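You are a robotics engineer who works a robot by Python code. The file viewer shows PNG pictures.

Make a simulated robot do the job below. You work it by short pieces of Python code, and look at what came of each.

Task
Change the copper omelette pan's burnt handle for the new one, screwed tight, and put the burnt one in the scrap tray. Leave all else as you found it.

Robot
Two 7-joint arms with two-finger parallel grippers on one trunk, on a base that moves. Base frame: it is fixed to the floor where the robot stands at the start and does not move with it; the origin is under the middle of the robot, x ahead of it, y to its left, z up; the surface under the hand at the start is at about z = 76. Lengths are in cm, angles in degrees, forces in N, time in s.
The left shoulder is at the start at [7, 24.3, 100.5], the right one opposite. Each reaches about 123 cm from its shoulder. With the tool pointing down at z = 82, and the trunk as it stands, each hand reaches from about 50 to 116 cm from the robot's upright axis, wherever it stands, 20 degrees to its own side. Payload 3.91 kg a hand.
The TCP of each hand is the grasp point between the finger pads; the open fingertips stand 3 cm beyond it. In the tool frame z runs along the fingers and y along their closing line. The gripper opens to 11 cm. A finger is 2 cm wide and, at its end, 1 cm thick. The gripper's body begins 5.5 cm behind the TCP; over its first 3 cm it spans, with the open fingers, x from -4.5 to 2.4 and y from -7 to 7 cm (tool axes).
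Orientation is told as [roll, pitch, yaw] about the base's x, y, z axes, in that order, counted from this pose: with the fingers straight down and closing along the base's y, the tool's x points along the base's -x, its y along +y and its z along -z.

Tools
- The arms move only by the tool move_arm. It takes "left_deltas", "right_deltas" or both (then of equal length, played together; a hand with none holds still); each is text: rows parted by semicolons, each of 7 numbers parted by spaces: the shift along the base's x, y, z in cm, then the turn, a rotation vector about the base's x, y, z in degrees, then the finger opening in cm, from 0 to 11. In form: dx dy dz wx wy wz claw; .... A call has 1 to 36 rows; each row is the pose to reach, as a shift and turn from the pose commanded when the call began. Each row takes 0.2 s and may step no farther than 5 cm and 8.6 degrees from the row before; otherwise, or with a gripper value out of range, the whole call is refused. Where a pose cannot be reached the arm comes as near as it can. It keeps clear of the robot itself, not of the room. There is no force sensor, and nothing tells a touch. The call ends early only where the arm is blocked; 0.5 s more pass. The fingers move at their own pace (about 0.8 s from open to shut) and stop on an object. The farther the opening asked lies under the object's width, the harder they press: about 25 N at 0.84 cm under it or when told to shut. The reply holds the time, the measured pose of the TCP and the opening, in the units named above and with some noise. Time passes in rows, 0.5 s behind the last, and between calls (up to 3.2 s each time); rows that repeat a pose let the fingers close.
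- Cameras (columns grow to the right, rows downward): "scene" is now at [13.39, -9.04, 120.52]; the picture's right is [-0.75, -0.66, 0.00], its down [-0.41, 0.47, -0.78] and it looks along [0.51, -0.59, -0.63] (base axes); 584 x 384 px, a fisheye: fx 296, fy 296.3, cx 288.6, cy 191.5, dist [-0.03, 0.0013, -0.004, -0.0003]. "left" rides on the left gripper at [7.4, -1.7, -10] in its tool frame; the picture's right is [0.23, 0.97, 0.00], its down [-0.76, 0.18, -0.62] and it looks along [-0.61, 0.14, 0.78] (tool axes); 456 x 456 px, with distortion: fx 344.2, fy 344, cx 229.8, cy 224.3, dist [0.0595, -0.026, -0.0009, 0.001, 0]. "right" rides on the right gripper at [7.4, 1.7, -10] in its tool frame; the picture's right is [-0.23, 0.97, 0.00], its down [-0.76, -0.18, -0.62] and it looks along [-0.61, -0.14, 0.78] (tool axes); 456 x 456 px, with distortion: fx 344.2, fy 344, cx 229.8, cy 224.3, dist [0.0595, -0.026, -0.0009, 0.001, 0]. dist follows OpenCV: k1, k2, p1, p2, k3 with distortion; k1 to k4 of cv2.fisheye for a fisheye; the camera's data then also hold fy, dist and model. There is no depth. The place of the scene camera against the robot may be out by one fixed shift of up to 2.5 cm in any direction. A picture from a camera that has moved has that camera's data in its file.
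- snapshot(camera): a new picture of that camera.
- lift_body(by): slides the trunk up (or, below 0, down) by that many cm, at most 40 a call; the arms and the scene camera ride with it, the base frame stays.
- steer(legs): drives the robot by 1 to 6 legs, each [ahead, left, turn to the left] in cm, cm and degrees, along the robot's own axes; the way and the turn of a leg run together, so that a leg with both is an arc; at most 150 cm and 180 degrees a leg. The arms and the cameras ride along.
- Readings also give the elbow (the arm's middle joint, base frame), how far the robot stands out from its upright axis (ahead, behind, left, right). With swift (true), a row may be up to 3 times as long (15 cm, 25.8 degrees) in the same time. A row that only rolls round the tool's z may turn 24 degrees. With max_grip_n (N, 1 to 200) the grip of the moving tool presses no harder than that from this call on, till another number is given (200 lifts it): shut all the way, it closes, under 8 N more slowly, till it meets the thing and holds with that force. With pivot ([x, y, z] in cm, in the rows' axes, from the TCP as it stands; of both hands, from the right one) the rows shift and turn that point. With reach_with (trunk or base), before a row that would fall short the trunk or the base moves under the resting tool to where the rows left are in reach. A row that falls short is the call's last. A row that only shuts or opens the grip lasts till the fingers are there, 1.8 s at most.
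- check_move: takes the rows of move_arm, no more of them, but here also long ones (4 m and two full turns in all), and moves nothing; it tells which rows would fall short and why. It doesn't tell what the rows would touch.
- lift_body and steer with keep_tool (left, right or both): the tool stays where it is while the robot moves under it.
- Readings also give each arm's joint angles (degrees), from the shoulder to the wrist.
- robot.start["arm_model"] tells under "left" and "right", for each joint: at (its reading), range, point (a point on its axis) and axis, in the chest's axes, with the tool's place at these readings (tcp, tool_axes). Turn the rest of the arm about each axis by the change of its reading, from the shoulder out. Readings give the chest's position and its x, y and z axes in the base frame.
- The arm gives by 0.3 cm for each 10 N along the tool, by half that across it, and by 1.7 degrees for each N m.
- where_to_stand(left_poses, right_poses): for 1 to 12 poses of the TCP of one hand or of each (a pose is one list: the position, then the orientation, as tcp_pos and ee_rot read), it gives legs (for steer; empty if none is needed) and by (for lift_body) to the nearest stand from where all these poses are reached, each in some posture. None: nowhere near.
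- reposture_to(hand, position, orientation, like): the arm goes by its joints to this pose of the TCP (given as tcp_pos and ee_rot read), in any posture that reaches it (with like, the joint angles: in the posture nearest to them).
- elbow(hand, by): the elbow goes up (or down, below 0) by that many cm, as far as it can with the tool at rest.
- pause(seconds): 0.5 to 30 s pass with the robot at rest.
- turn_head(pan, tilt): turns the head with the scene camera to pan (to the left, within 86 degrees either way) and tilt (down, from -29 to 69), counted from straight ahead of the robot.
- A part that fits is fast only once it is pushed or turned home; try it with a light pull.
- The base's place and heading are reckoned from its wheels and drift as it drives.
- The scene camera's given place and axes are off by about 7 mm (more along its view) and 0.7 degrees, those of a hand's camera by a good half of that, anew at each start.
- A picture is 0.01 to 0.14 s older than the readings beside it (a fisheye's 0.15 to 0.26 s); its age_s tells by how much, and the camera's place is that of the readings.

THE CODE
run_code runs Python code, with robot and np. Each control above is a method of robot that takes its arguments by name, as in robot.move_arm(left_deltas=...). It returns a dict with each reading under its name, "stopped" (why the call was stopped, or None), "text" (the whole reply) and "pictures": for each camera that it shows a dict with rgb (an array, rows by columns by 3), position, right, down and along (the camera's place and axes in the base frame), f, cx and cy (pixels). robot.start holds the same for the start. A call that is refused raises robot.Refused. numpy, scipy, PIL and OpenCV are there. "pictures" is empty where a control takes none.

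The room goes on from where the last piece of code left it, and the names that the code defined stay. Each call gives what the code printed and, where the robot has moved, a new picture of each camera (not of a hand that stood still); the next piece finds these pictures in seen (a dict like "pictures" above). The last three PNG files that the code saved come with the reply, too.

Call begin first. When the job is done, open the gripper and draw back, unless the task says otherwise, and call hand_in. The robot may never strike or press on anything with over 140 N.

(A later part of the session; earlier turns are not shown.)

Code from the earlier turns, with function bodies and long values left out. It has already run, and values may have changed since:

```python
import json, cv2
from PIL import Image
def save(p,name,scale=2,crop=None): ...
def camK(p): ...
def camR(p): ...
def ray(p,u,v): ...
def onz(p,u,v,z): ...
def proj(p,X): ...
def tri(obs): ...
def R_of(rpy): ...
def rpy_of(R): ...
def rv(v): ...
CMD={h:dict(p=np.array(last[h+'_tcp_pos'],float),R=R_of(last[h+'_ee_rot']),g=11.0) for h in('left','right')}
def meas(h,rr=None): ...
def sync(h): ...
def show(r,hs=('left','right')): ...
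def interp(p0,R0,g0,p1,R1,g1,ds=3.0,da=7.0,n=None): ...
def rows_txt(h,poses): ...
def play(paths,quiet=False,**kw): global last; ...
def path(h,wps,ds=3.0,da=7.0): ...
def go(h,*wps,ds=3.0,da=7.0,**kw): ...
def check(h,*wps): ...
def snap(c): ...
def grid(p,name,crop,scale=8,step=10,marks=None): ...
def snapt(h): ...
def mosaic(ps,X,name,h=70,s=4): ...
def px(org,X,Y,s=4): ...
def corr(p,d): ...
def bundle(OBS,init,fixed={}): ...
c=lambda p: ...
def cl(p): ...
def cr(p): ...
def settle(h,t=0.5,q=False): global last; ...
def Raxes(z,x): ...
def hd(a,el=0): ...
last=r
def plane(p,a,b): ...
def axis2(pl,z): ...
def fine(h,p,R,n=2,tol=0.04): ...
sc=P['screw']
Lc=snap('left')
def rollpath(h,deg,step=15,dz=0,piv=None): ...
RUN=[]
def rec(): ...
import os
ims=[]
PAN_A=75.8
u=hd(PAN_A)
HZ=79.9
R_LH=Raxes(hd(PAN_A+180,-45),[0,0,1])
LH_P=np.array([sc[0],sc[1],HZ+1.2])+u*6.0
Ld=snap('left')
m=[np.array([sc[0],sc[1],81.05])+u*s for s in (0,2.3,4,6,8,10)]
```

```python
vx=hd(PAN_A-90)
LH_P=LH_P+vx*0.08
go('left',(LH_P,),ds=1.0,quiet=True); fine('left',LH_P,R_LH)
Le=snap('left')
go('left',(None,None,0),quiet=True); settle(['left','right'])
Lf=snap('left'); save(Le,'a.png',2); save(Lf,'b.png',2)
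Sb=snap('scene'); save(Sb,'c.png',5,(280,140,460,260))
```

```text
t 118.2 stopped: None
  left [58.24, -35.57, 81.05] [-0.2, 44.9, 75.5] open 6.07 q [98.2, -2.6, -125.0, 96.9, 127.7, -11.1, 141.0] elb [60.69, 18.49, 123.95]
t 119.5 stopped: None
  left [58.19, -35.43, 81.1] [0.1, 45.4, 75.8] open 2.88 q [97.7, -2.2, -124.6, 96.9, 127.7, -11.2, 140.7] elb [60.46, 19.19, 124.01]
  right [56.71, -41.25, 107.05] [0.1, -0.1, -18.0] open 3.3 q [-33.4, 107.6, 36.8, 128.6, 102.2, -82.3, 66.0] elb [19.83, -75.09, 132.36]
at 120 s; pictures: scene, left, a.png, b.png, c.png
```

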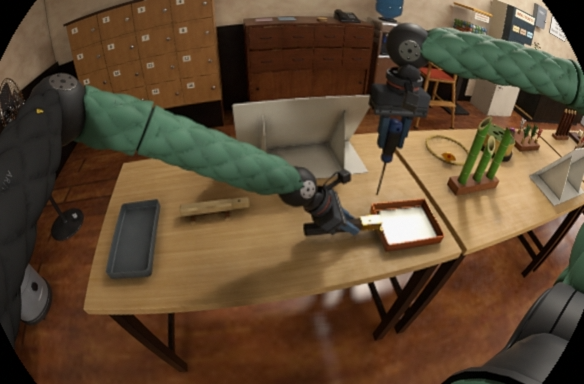

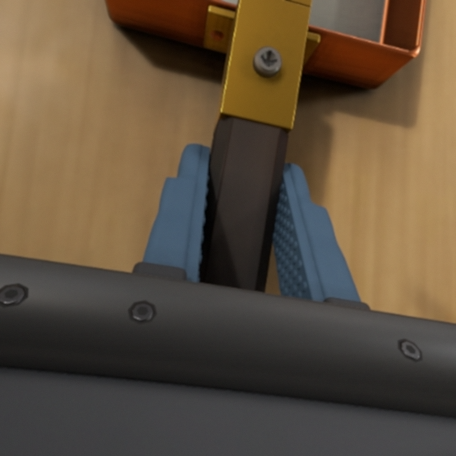

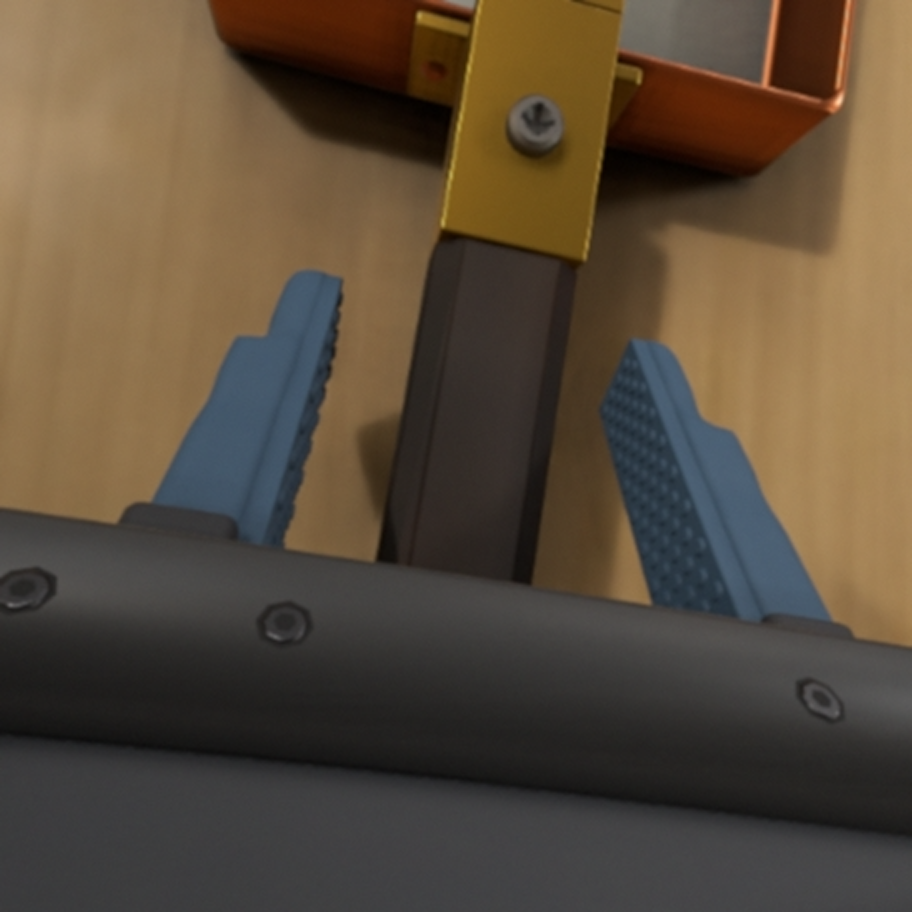

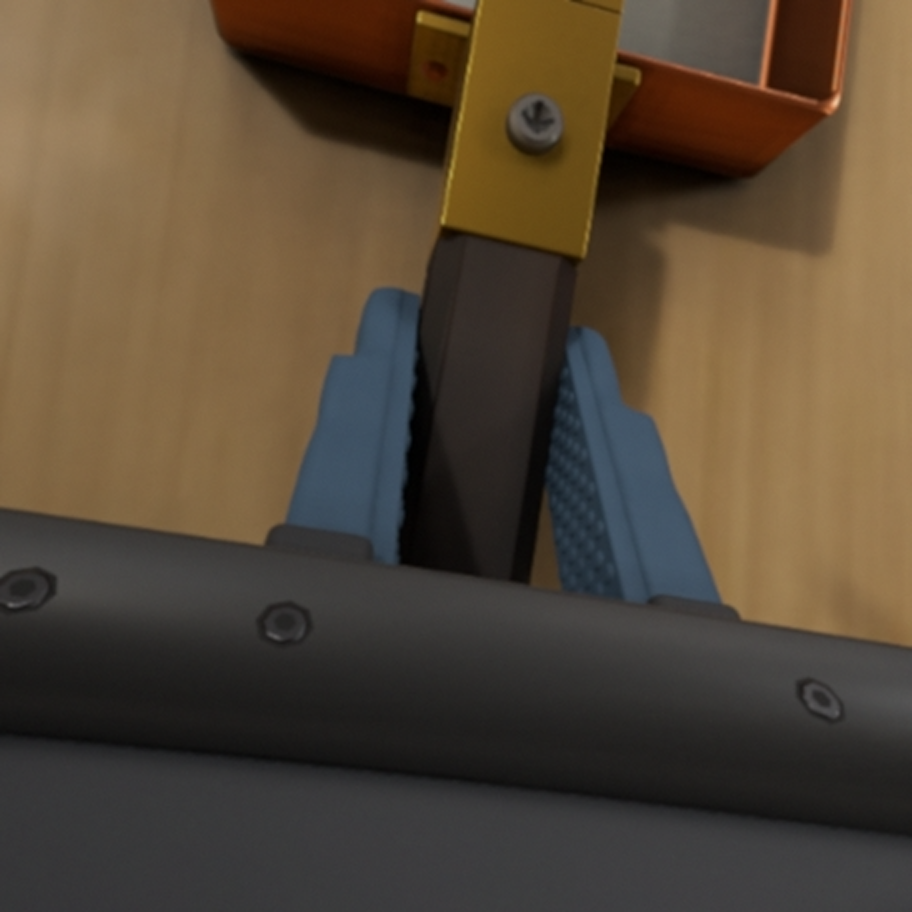

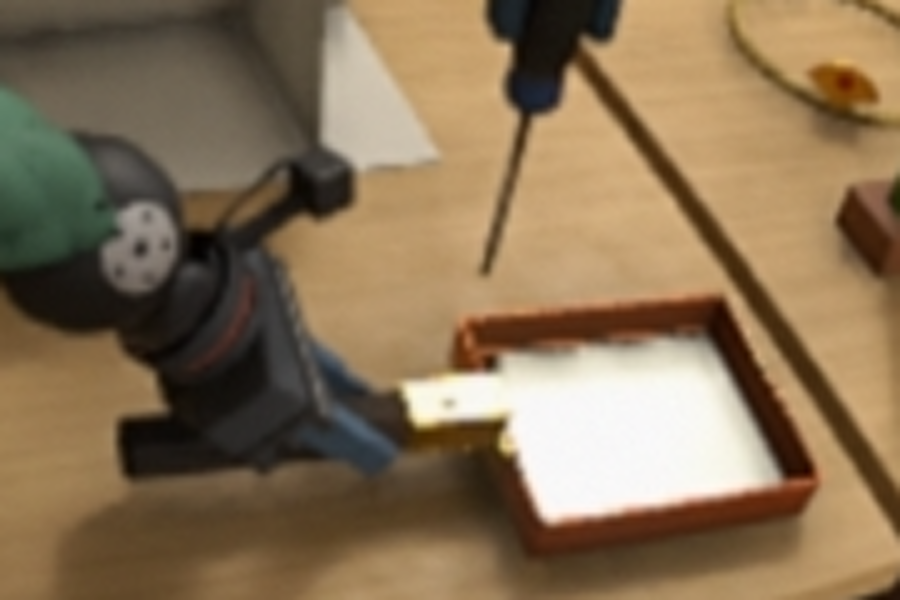

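```python
def avg(c,n=3):
    ps=[snap(c) for k in range(n)];p=dict(ps[-1]);p['rgb']=np.mean([q['rgb'].astype(float) for q in ps],0).astype(np.uint8);return p
def two(name='a.png',lc=(230,10,310,90),rc=(195,45,260,110)):
    pl_=avg('left');pr_=avg('right')
    grid(pl_,'t.png',lc,8);a=np.array(Image.open('t.png'))
    grid(pr_,'t.png',rc,10);b=np.array(Image.open('t.png'));os.remove('t.png')
    H=max(a.shape[0],b.shape[0]);pad=lambda z:np.pad(z,((0,H-z.shape[0]),(0,0),(0,0)))
    Image.fromarray(np.hstack([pad(a),pad(b)])).save(name);return pl_,pr_
Rv=R_of([0,0,-18]); T=np.array([sc[0],sc[1],99.4])
sync('right'); go('right',(T,Rv),ds=1.5,quiet=True); fine('right',T,Rv)
Lg,Rg=two()
```

```text
t 123.6 stopped: None
  right [56.52, -41.21, 99.45] [0.2, 0.0, -17.5] open 3.3 q [-39.5, 107.9, 33.4, 129.4, 95.7, -75.4, 67.0] elb [21.08, -75.14, 131.39]
at 124 s; pictures: scene, right, a.png
```

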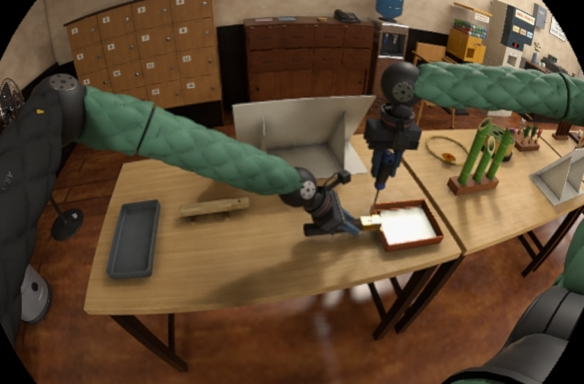

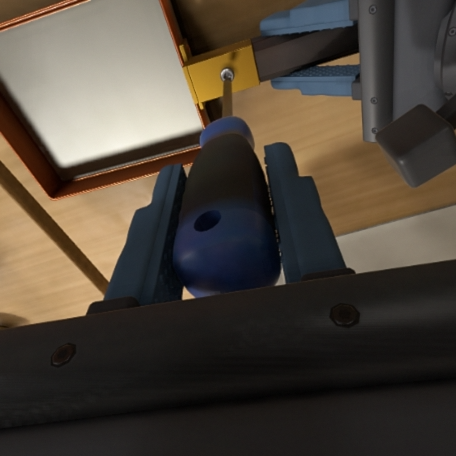

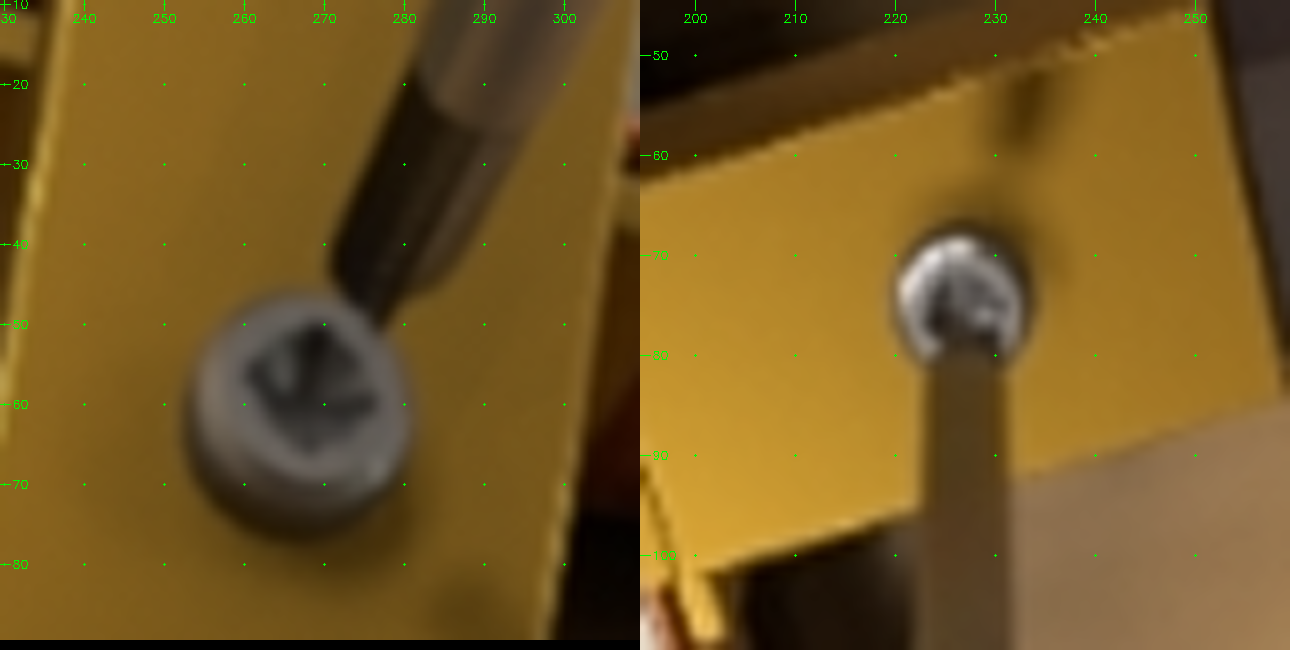

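```python
def nudge(h,d,w=None,t=0.5,**kw):
    c=CMD[h]; R=c['R'] if w is None else rv(w)@c['R']
    go(h,(c['p']+np.array(d,float),R),ds=kw.pop('ds',0.5),quiet=True,**kw); settle(h,t)
nudge('right',vx*0.15+[0,0,-0.4])
Lg,Rg=two()
```

```text
t 124.8 stopped: None
  right [56.73, -41.33, 98.91] [0.2, 0.0, -17.5] open 3.3 q [-39.9, 108.1, 33.3, 129.2, 95.4, -74.9, 66.9] elb [21.37, -75.11, 131.25]
at 125 s; pictures: scene, right, a.png
```

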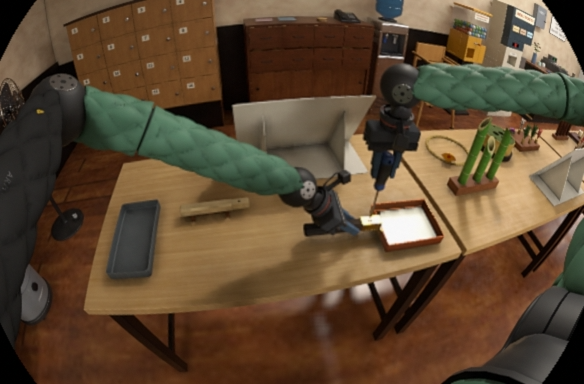

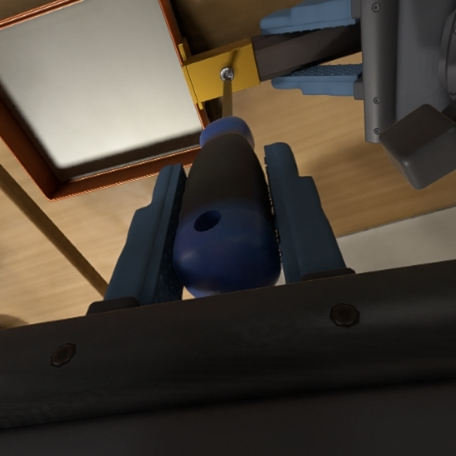

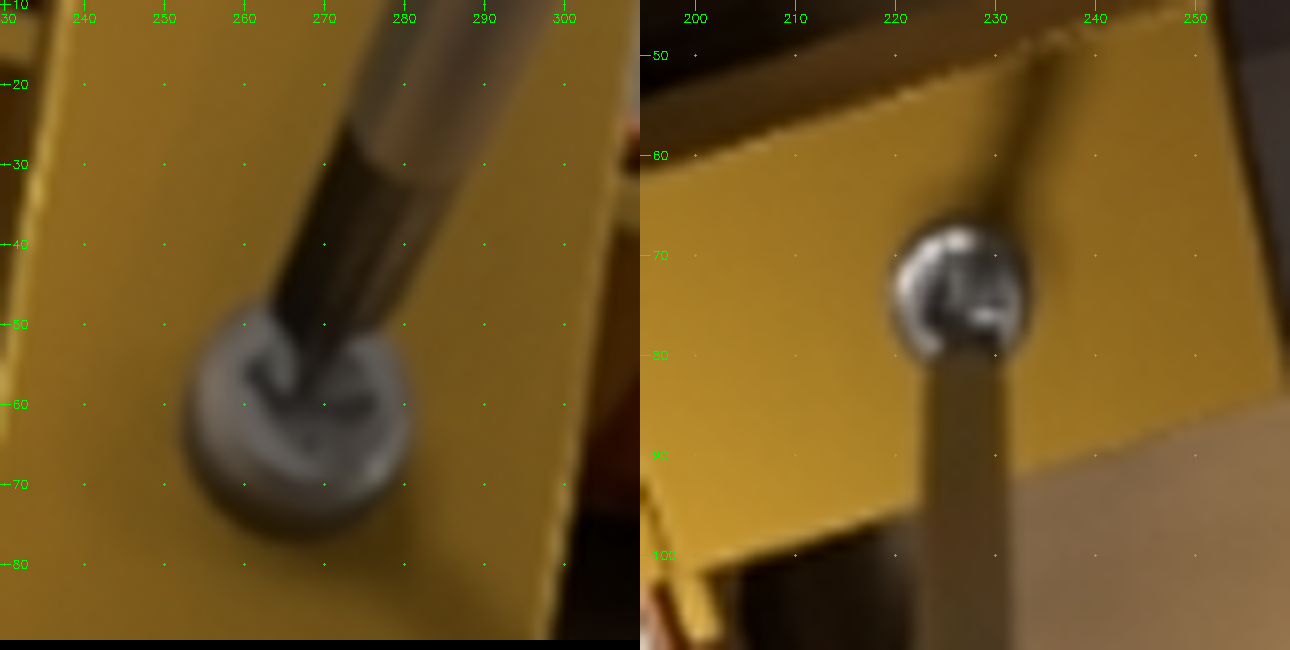

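```python
for i in range(3):
    nudge('right',[0,0,-0.25]); print('cmd z',CMD['right']['p'][2], 'left',last['left_tcp_pos'],last['left_ee_rot'])
    two('abc'[i]+'.png')
```

```text
t 125.9 stopped: None
  right [56.81, -41.31, 98.82] [0.2, 0.0, -17.5] open 3.3 q [-40.0, 108.1, 33.1, 129.2, 95.2, -74.7, 66.9] elb [21.38, -74.83, 130.94]
cmd z 98.75 left [58.18, -35.43, 81.1] [0.1, 45.4, 75.8]
t 126.8 stopped: None
  right [56.71, -41.36, 98.57] [0.4, 0.2, -17.4] open 3.3 q [-40.2, 108.1, 33.0, 129.1, 95.2, -74.5, 66.8] elb [21.38, -74.83, 130.94]
cmd z 98.5 left [58.18, -35.43, 81.1] [0.1, 45.4, 75.8]
t 127.7 stopped: None
  right [56.77, -41.32, 98.27] [0.3, 0.2, -17.4] open 3.3 q [-40.3, 108.2, 33.0, 129.1, 95.1, -74.4, 67.0] elb [21.56, -74.89, 131.24]
cmd z 98.25 left [58.18, -35.43, 81.1] [0.1, 45.4, 75.8]
at 128 s; pictures: scene, right, a.png, b.png, c.png
```

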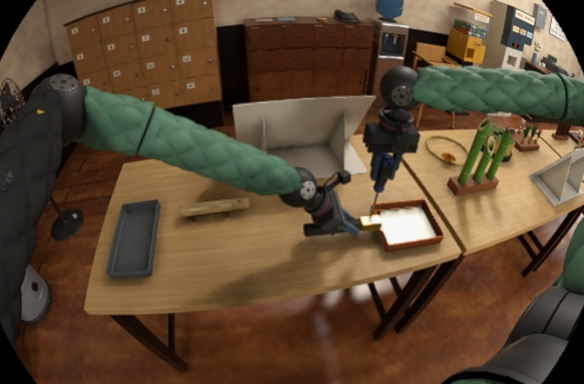

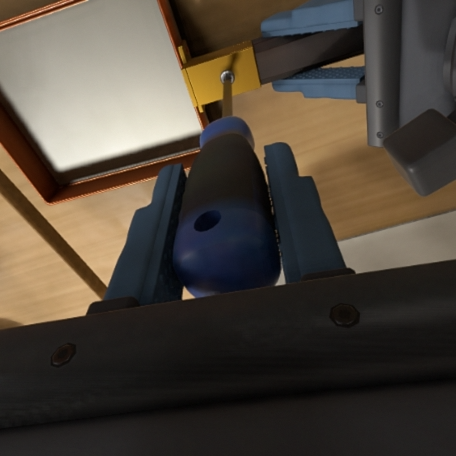

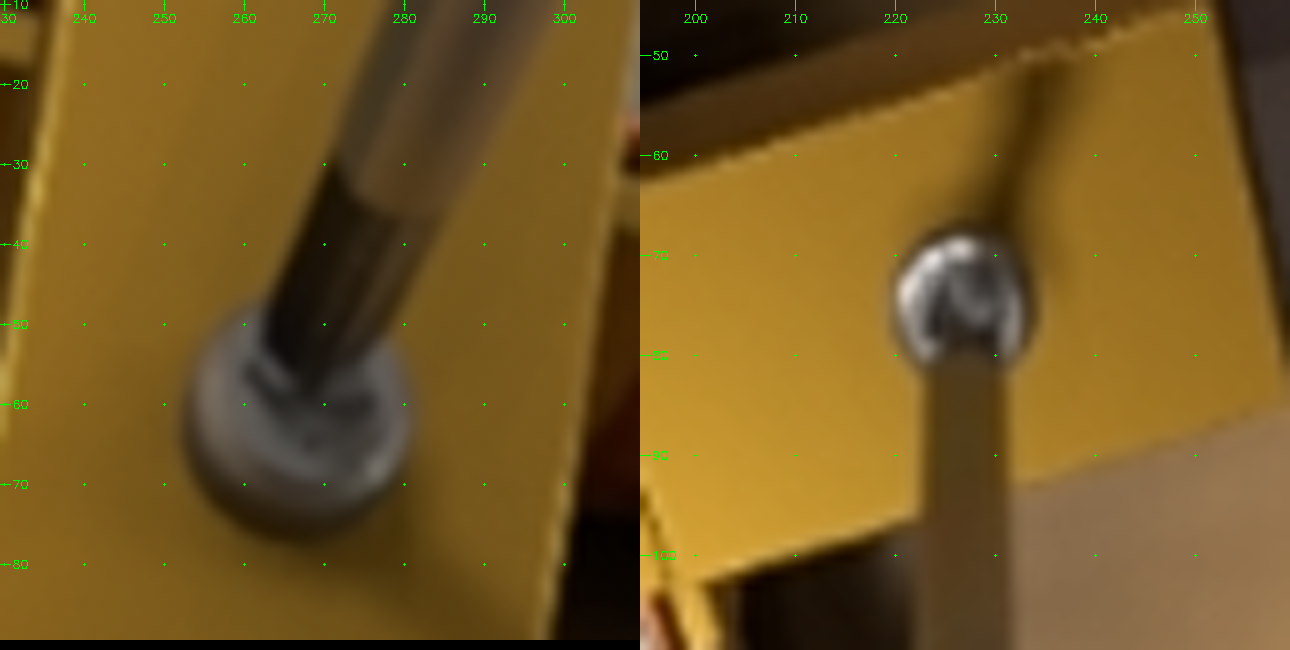

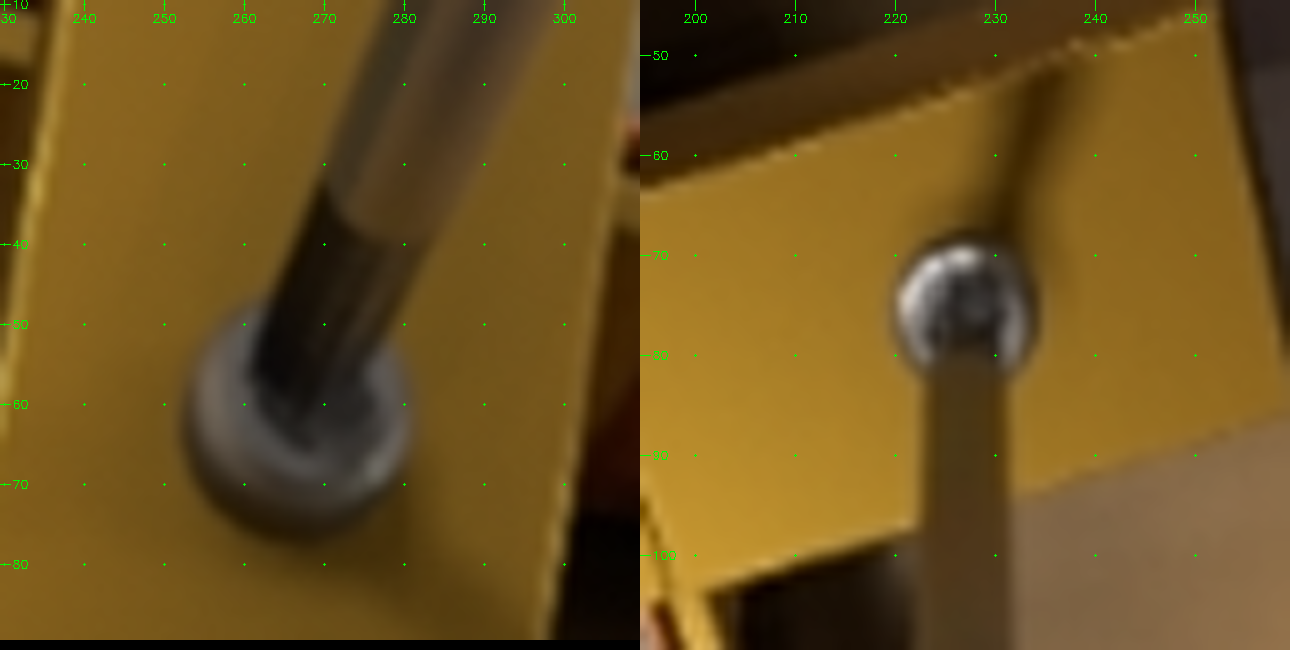

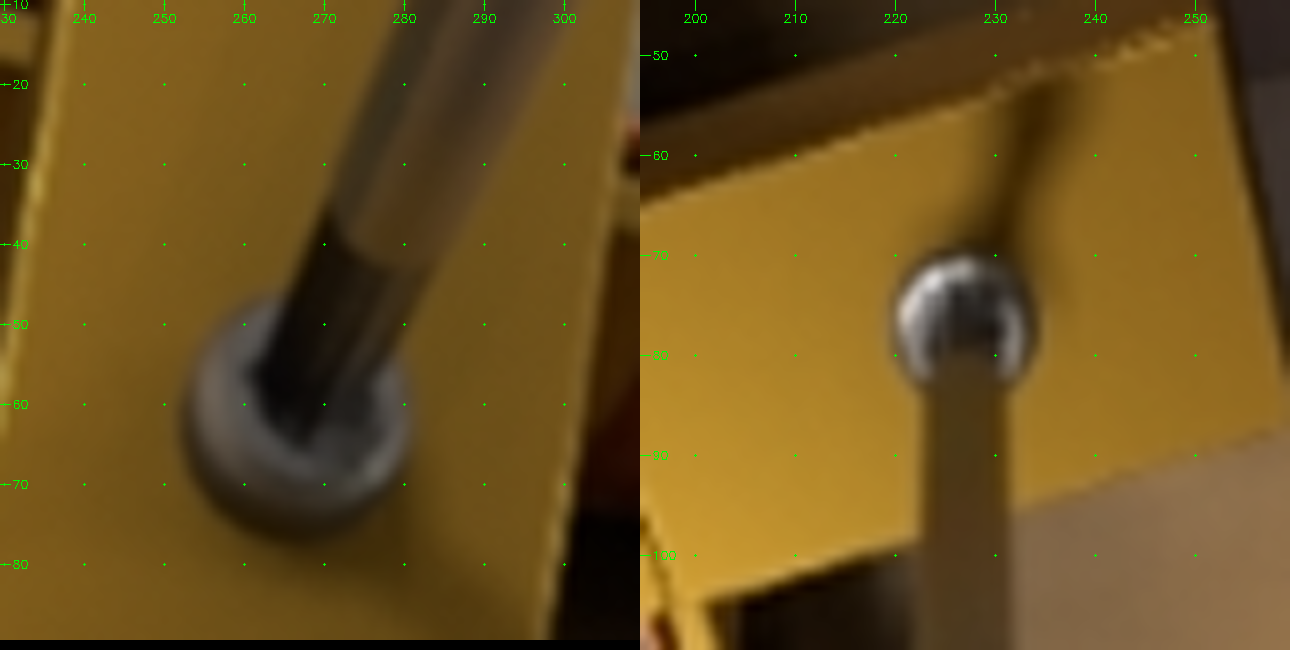

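```python
for i in range(2):
    nudge('right',[0,0,-0.25]); print('cmd z',CMD['right']['p'][2], 'left',last['left_tcp_pos'],last['left_ee_rot'])
    two('abc'[i]+'.png')
```

```text
t 128.6 stopped: None
  right [56.8, -41.35, 98.26] [0.3, 0.3, -17.6] open 3.3 q [-40.3, 108.2, 32.9, 129.0, 95.3, -74.3, 66.8] elb [21.48, -74.97, 131.28]
cmd z 98.0 left [58.17, -35.43, 81.09] [0.1, 45.3, 75.8]
t 129.6 stopped: None
  right [56.82, -41.28, 98.4] [0.3, 0.3, -17.7] open 3.3 q [-40.4, 108.3, 32.9, 128.8, 95.4, -74.3, 66.7] elb [21.62, -74.99, 130.92]
cmd z 97.75 left [58.17, -35.43, 81.09] [0.1, 45.3, 75.9]
at 130 s; pictures: scene, a.png, b.png
```

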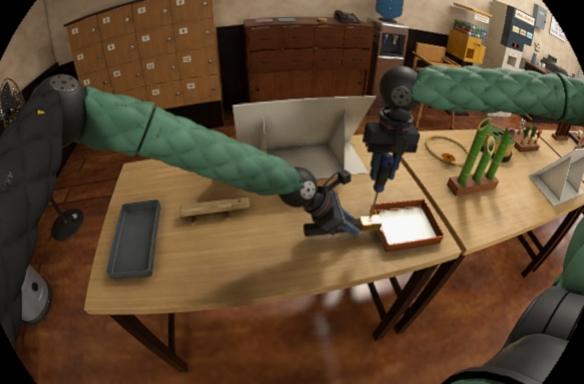

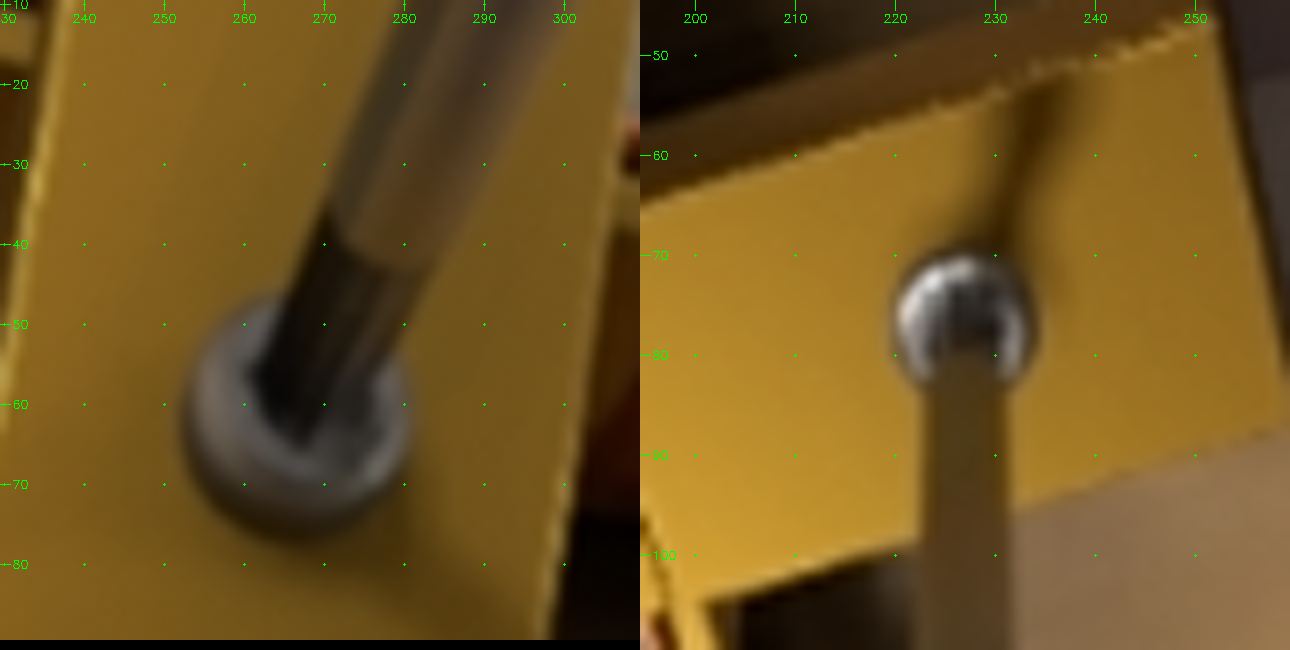

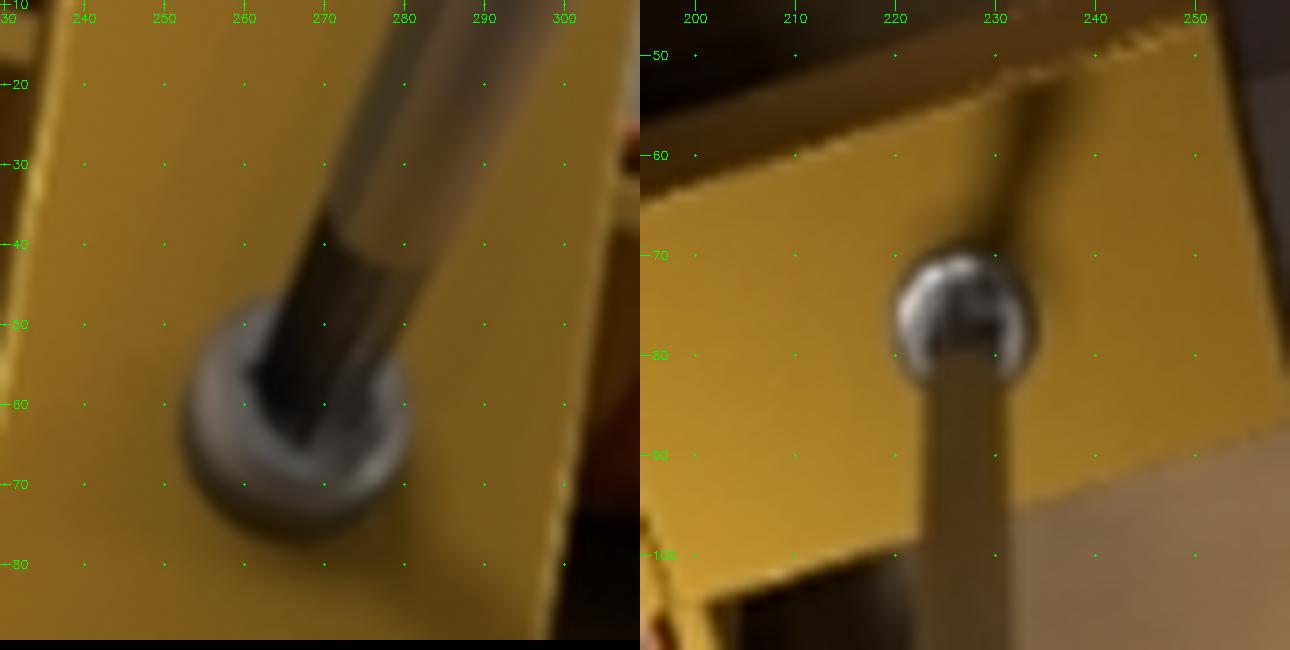

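```python
play({'right':rollpath('right',45,step=5)},quiet=True); settle(['left','right'])
two('a.png')
```

```text
t 132.4 stopped: None
  left [58.17, -35.43, 81.11] [0.1, 45.4, 75.9] open 2.88 q [97.8, -2.2, -124.5, 96.8, 127.7, -11.4, 140.7] elb [60.67, 18.94, 123.76]
  right [56.88, -41.27, 98.39] [0.3, -0.1, 27.4] open 3.3 q [-40.8, 108.1, 33.8, 129.0, 95.2, -74.7, 22.0] elb [21.62, -74.92, 130.64]
at 132 s; pictures: scene, right, a.png
```

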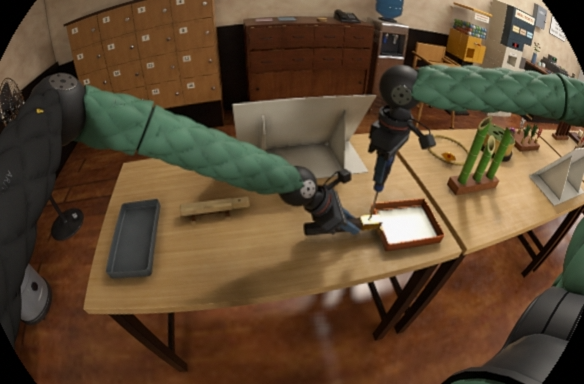

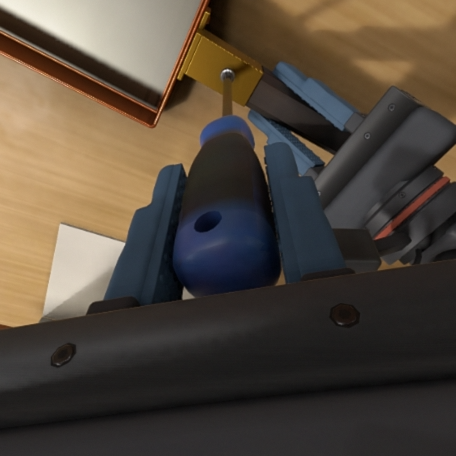

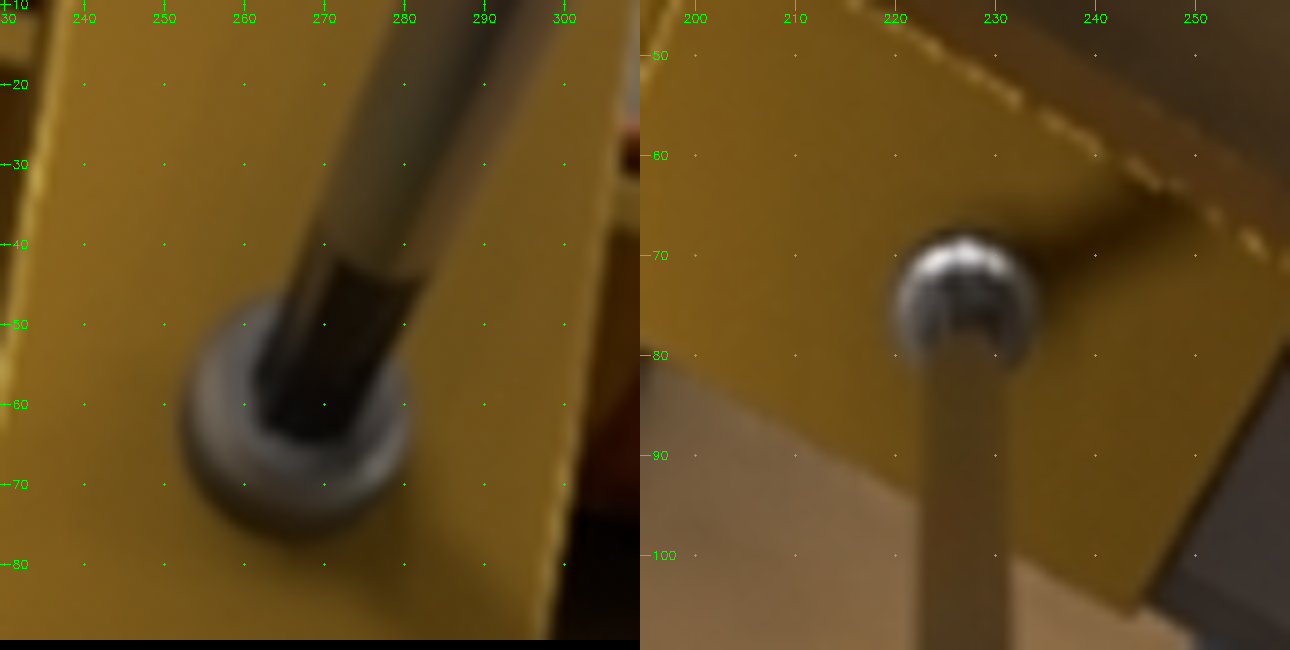

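```python
play({'right':rollpath('right',135,step=10,dz=0.05)},quiet=True); settle(['left','right'])
two('a.png')
nudge('right',[0,0,1.6],ds=0.8)
two('b.png')
```

```text
t 136.1 stopped: None
  left [58.17, -35.43, 81.11] [0.1, 45.3, 75.8] open 2.88 q [97.7, -2.2, -124.5, 96.8, 127.7, -11.4, 140.7] elb [60.67, 18.94, 123.76]
  right [56.78, -41.34, 98.3] [-0.2, -0.2, 162.2] open 3.3 q [-42.7, 107.1, 36.3, 128.9, 94.7, -76.0, -113.0] elb [21.22, -75.38, 129.55]
t 137.3 stopped: None
  right [56.68, -41.25, 99.32] [0.0, -0.1, 162.3] open 3.3 q [-41.6, 107.2, 36.4, 129.2, 95.4, -77.0, -112.8] elb [20.86, -75.36, 129.72]
at 137 s; pictures: scene, right, a.png, b.png
```

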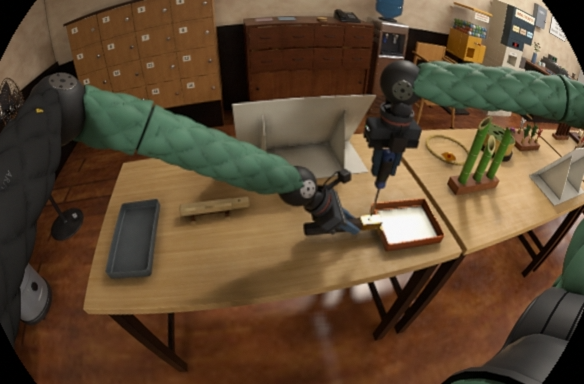

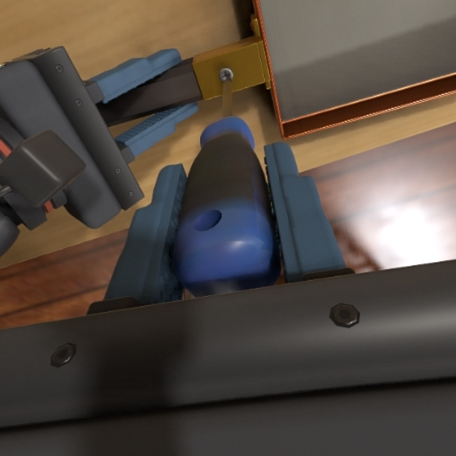

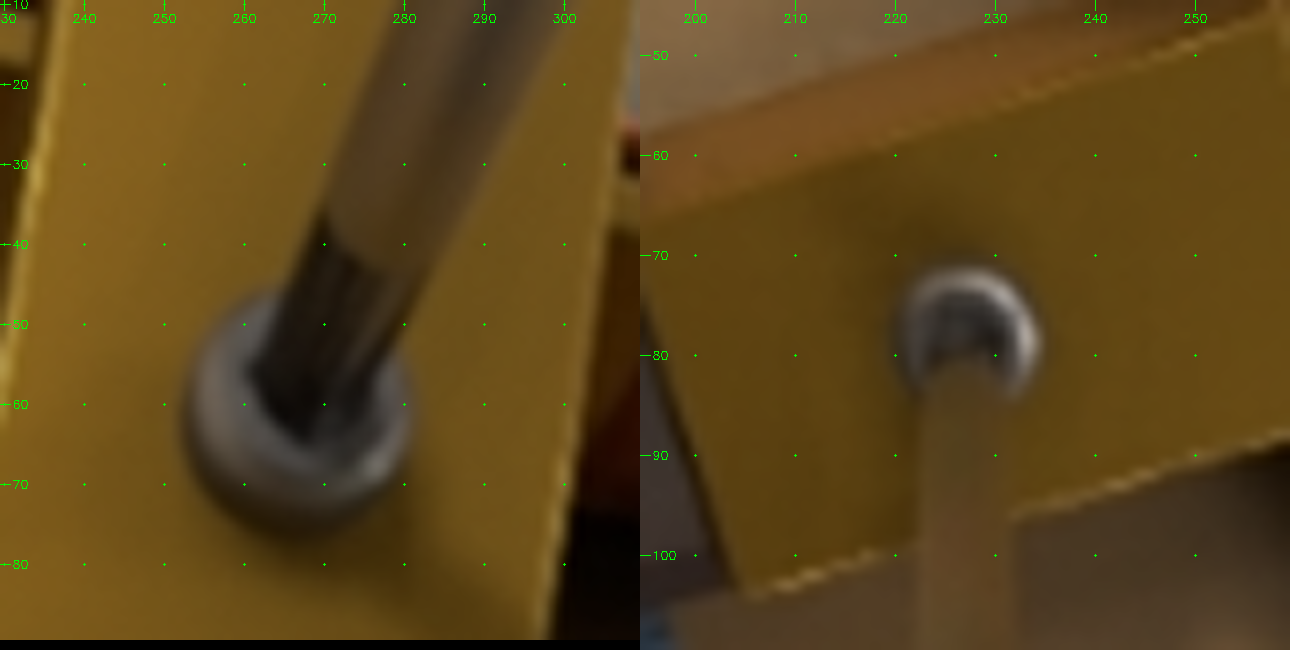

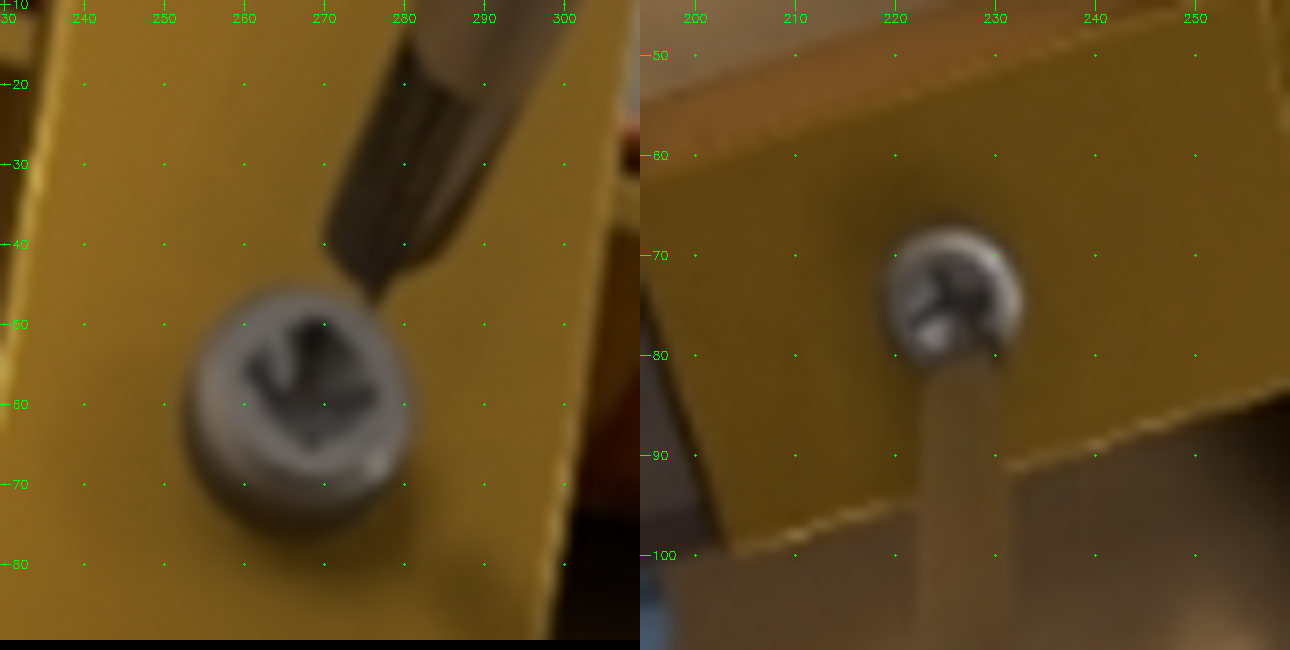

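```python
TIP=17.2
def tip_meas(n=1):
    pm,Rm=meas('right');return pm+Rm@[0,0,TIP]
def head_pos(p,box=(235,15,300,85)):
    x0,y0,x1,y1=box; im=cv2.resize(p['rgb'][y0:y1,x0:x1].astype(np.float32),None,fx=4,fy=4,interpolation=cv2.INTER_CUBIC)
    m=(im[...,2]/(im[...,0]+5)>0.62)&(im.sum(2)>170)
    m=cv2.morphologyEx(m.astype(np.uint8),cv2.MORPH_CLOSE,np.ones((9,9),np.uint8))
    cs,_=cv2.findContours(m,cv2.RETR_EXTERNAL,cv2.CHAIN_APPROX_NONE);c_=max(cs,key=cv2.contourArea)
    M=cv2.moments(cv2.convexHull(c_));return np.array([x0+M['m10']/M['m00']/4,y0+M['m01']/M['m00']/4,np.sqrt(M['m00']/np.pi)/4])
print('start',head_pos(Lf))
nudge('right',[0,0,0.8]); print(head_pos(avg('left')))
play({'right':rollpath('right',-270,step=18)},quiet=True); settle('right'); print(tip_meas())
nudge('right',[0,0,-1.25]); print(tip_meas())
two('a.png')
```

```text
start [268.22  59.72  12.56]
t 138.7 stopped: None
  right [56.6, -41.29, 100.14] [0.0, -0.1, 162.3] open 3.3 q [-40.9, 107.1, 36.5, 129.2, 96.1, -77.7, -112.9] elb [20.99, -75.31, 130.07]
[268.07  59.18  12.8 ]
t 142.9 stopped: None
  right [56.75, -41.34, 100.17] [0.1, 0.0, -107.6] open 3.3 q [-35.4, 109.7, 29.2, 129.2, 97.1, -73.9, 156.5] elb [21.23, -74.64, 133.06]
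[ 56.78 -41.35  82.97]
t 144.3 stopped: None
  right [56.8, -41.26, 98.91] [0.1, 0.0, -107.6] open 3.3 q [-36.6, 110.1, 28.8, 129.2, 96.2, -72.5, 156.9] elb [21.84, -74.01, 132.76]
[ 56.83 -41.27  81.71]
at 144 s; pictures: scene, right, a.png
```

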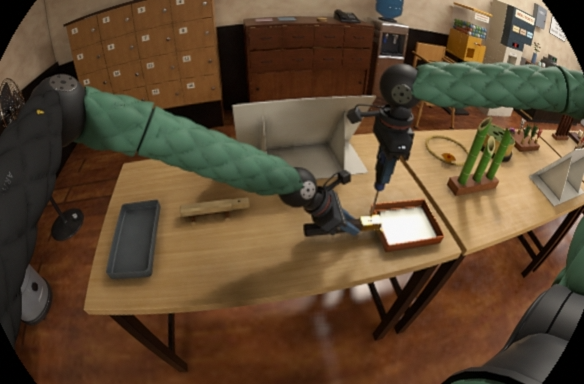

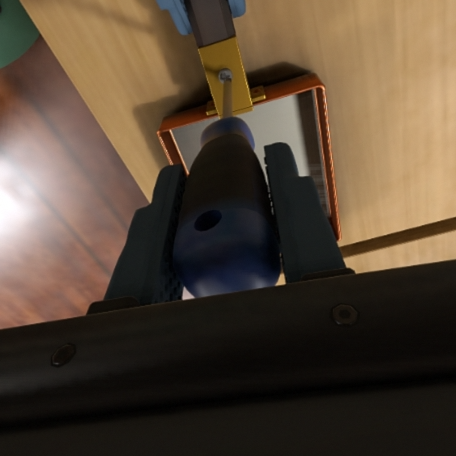

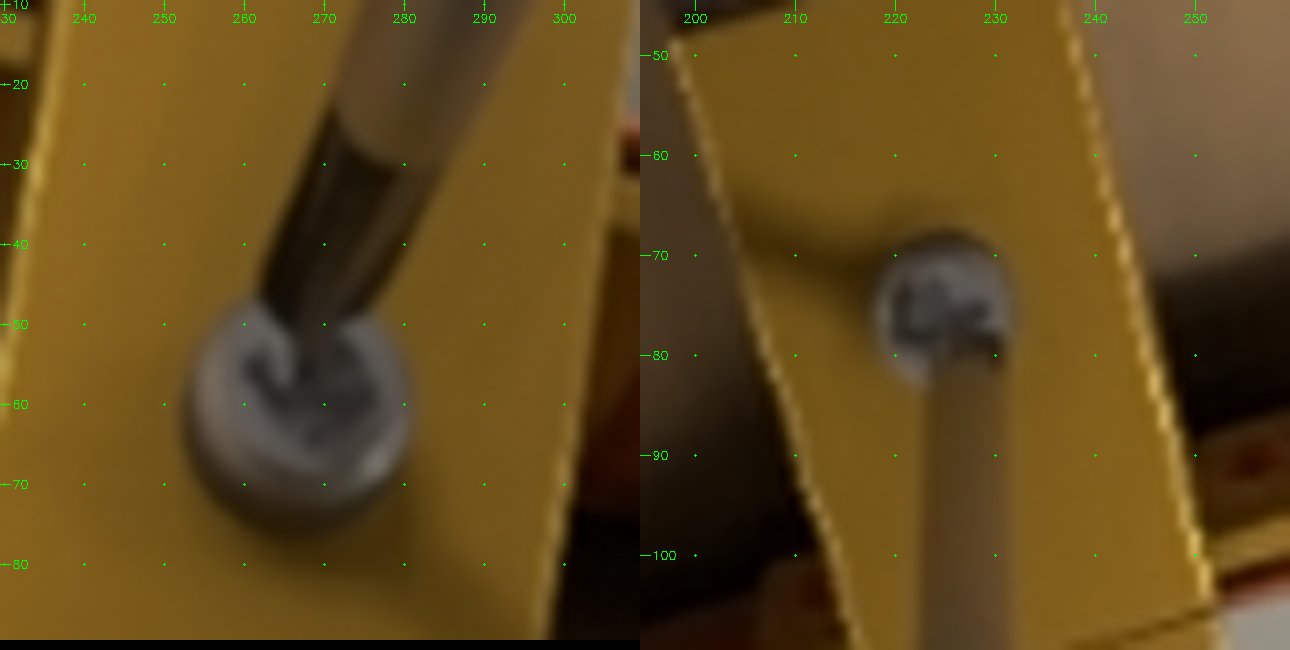

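```python
nudge('right',-vx*0.08)
nudge('right',[0,0,97.9-CMD['right']['p'][2]],ds=0.3)
two('a.png')
play({'right':rollpath('right',270,step=12,dz=0.07)},quiet=True); settle(['left','right'])
two('b.png')
nudge('right',[0,0,2.3],ds=0.8); print(head_pos(avg('left')))
two('c.png'); TURNS=1.25
```

```text
t 145.2 stopped: None
  right [56.81, -41.3, 98.92] [0.1, 0.0, -107.6] open 3.3 q [-36.5, 110.0, 28.7, 129.2, 96.1, -72.6, 156.9] elb [21.66, -74.34, 132.8]
t 146.7 stopped: None
  right [56.65, -41.29, 98.36] [0.0, 0.2, -107.6] open 3.3 q [-37.0, 110.1, 28.5, 129.2, 95.8, -71.8, 156.8] elb [21.97, -74.54, 132.83]
t 152.3 stopped: None
  left [58.16, -35.44, 81.1] [0.1, 45.5, 75.8] open 2.88 q [97.5, -2.2, -124.5, 96.6, 127.7, -11.4, 140.6] elb [60.46, 18.97, 123.52]
  right [56.64, -41.27, 98.44] [0.0, 0.1, 162.3] open 3.3 q [-42.3, 107.4, 35.4, 129.2, 94.3, -75.5, -112.6] elb [21.56, -75.25, 129.97]
t 153.7 stopped: None
  right [56.6, -41.35, 100.14] [0.0, 0.1, 162.2] open 3.3 q [-40.4, 107.2, 35.8, 129.4, 95.9, -77.2, -112.9] elb [20.92, -75.23, 130.53]
[268.43  58.17  12.92]
at 154 s; pictures: scene, right, a.png, b.png, c.png
```

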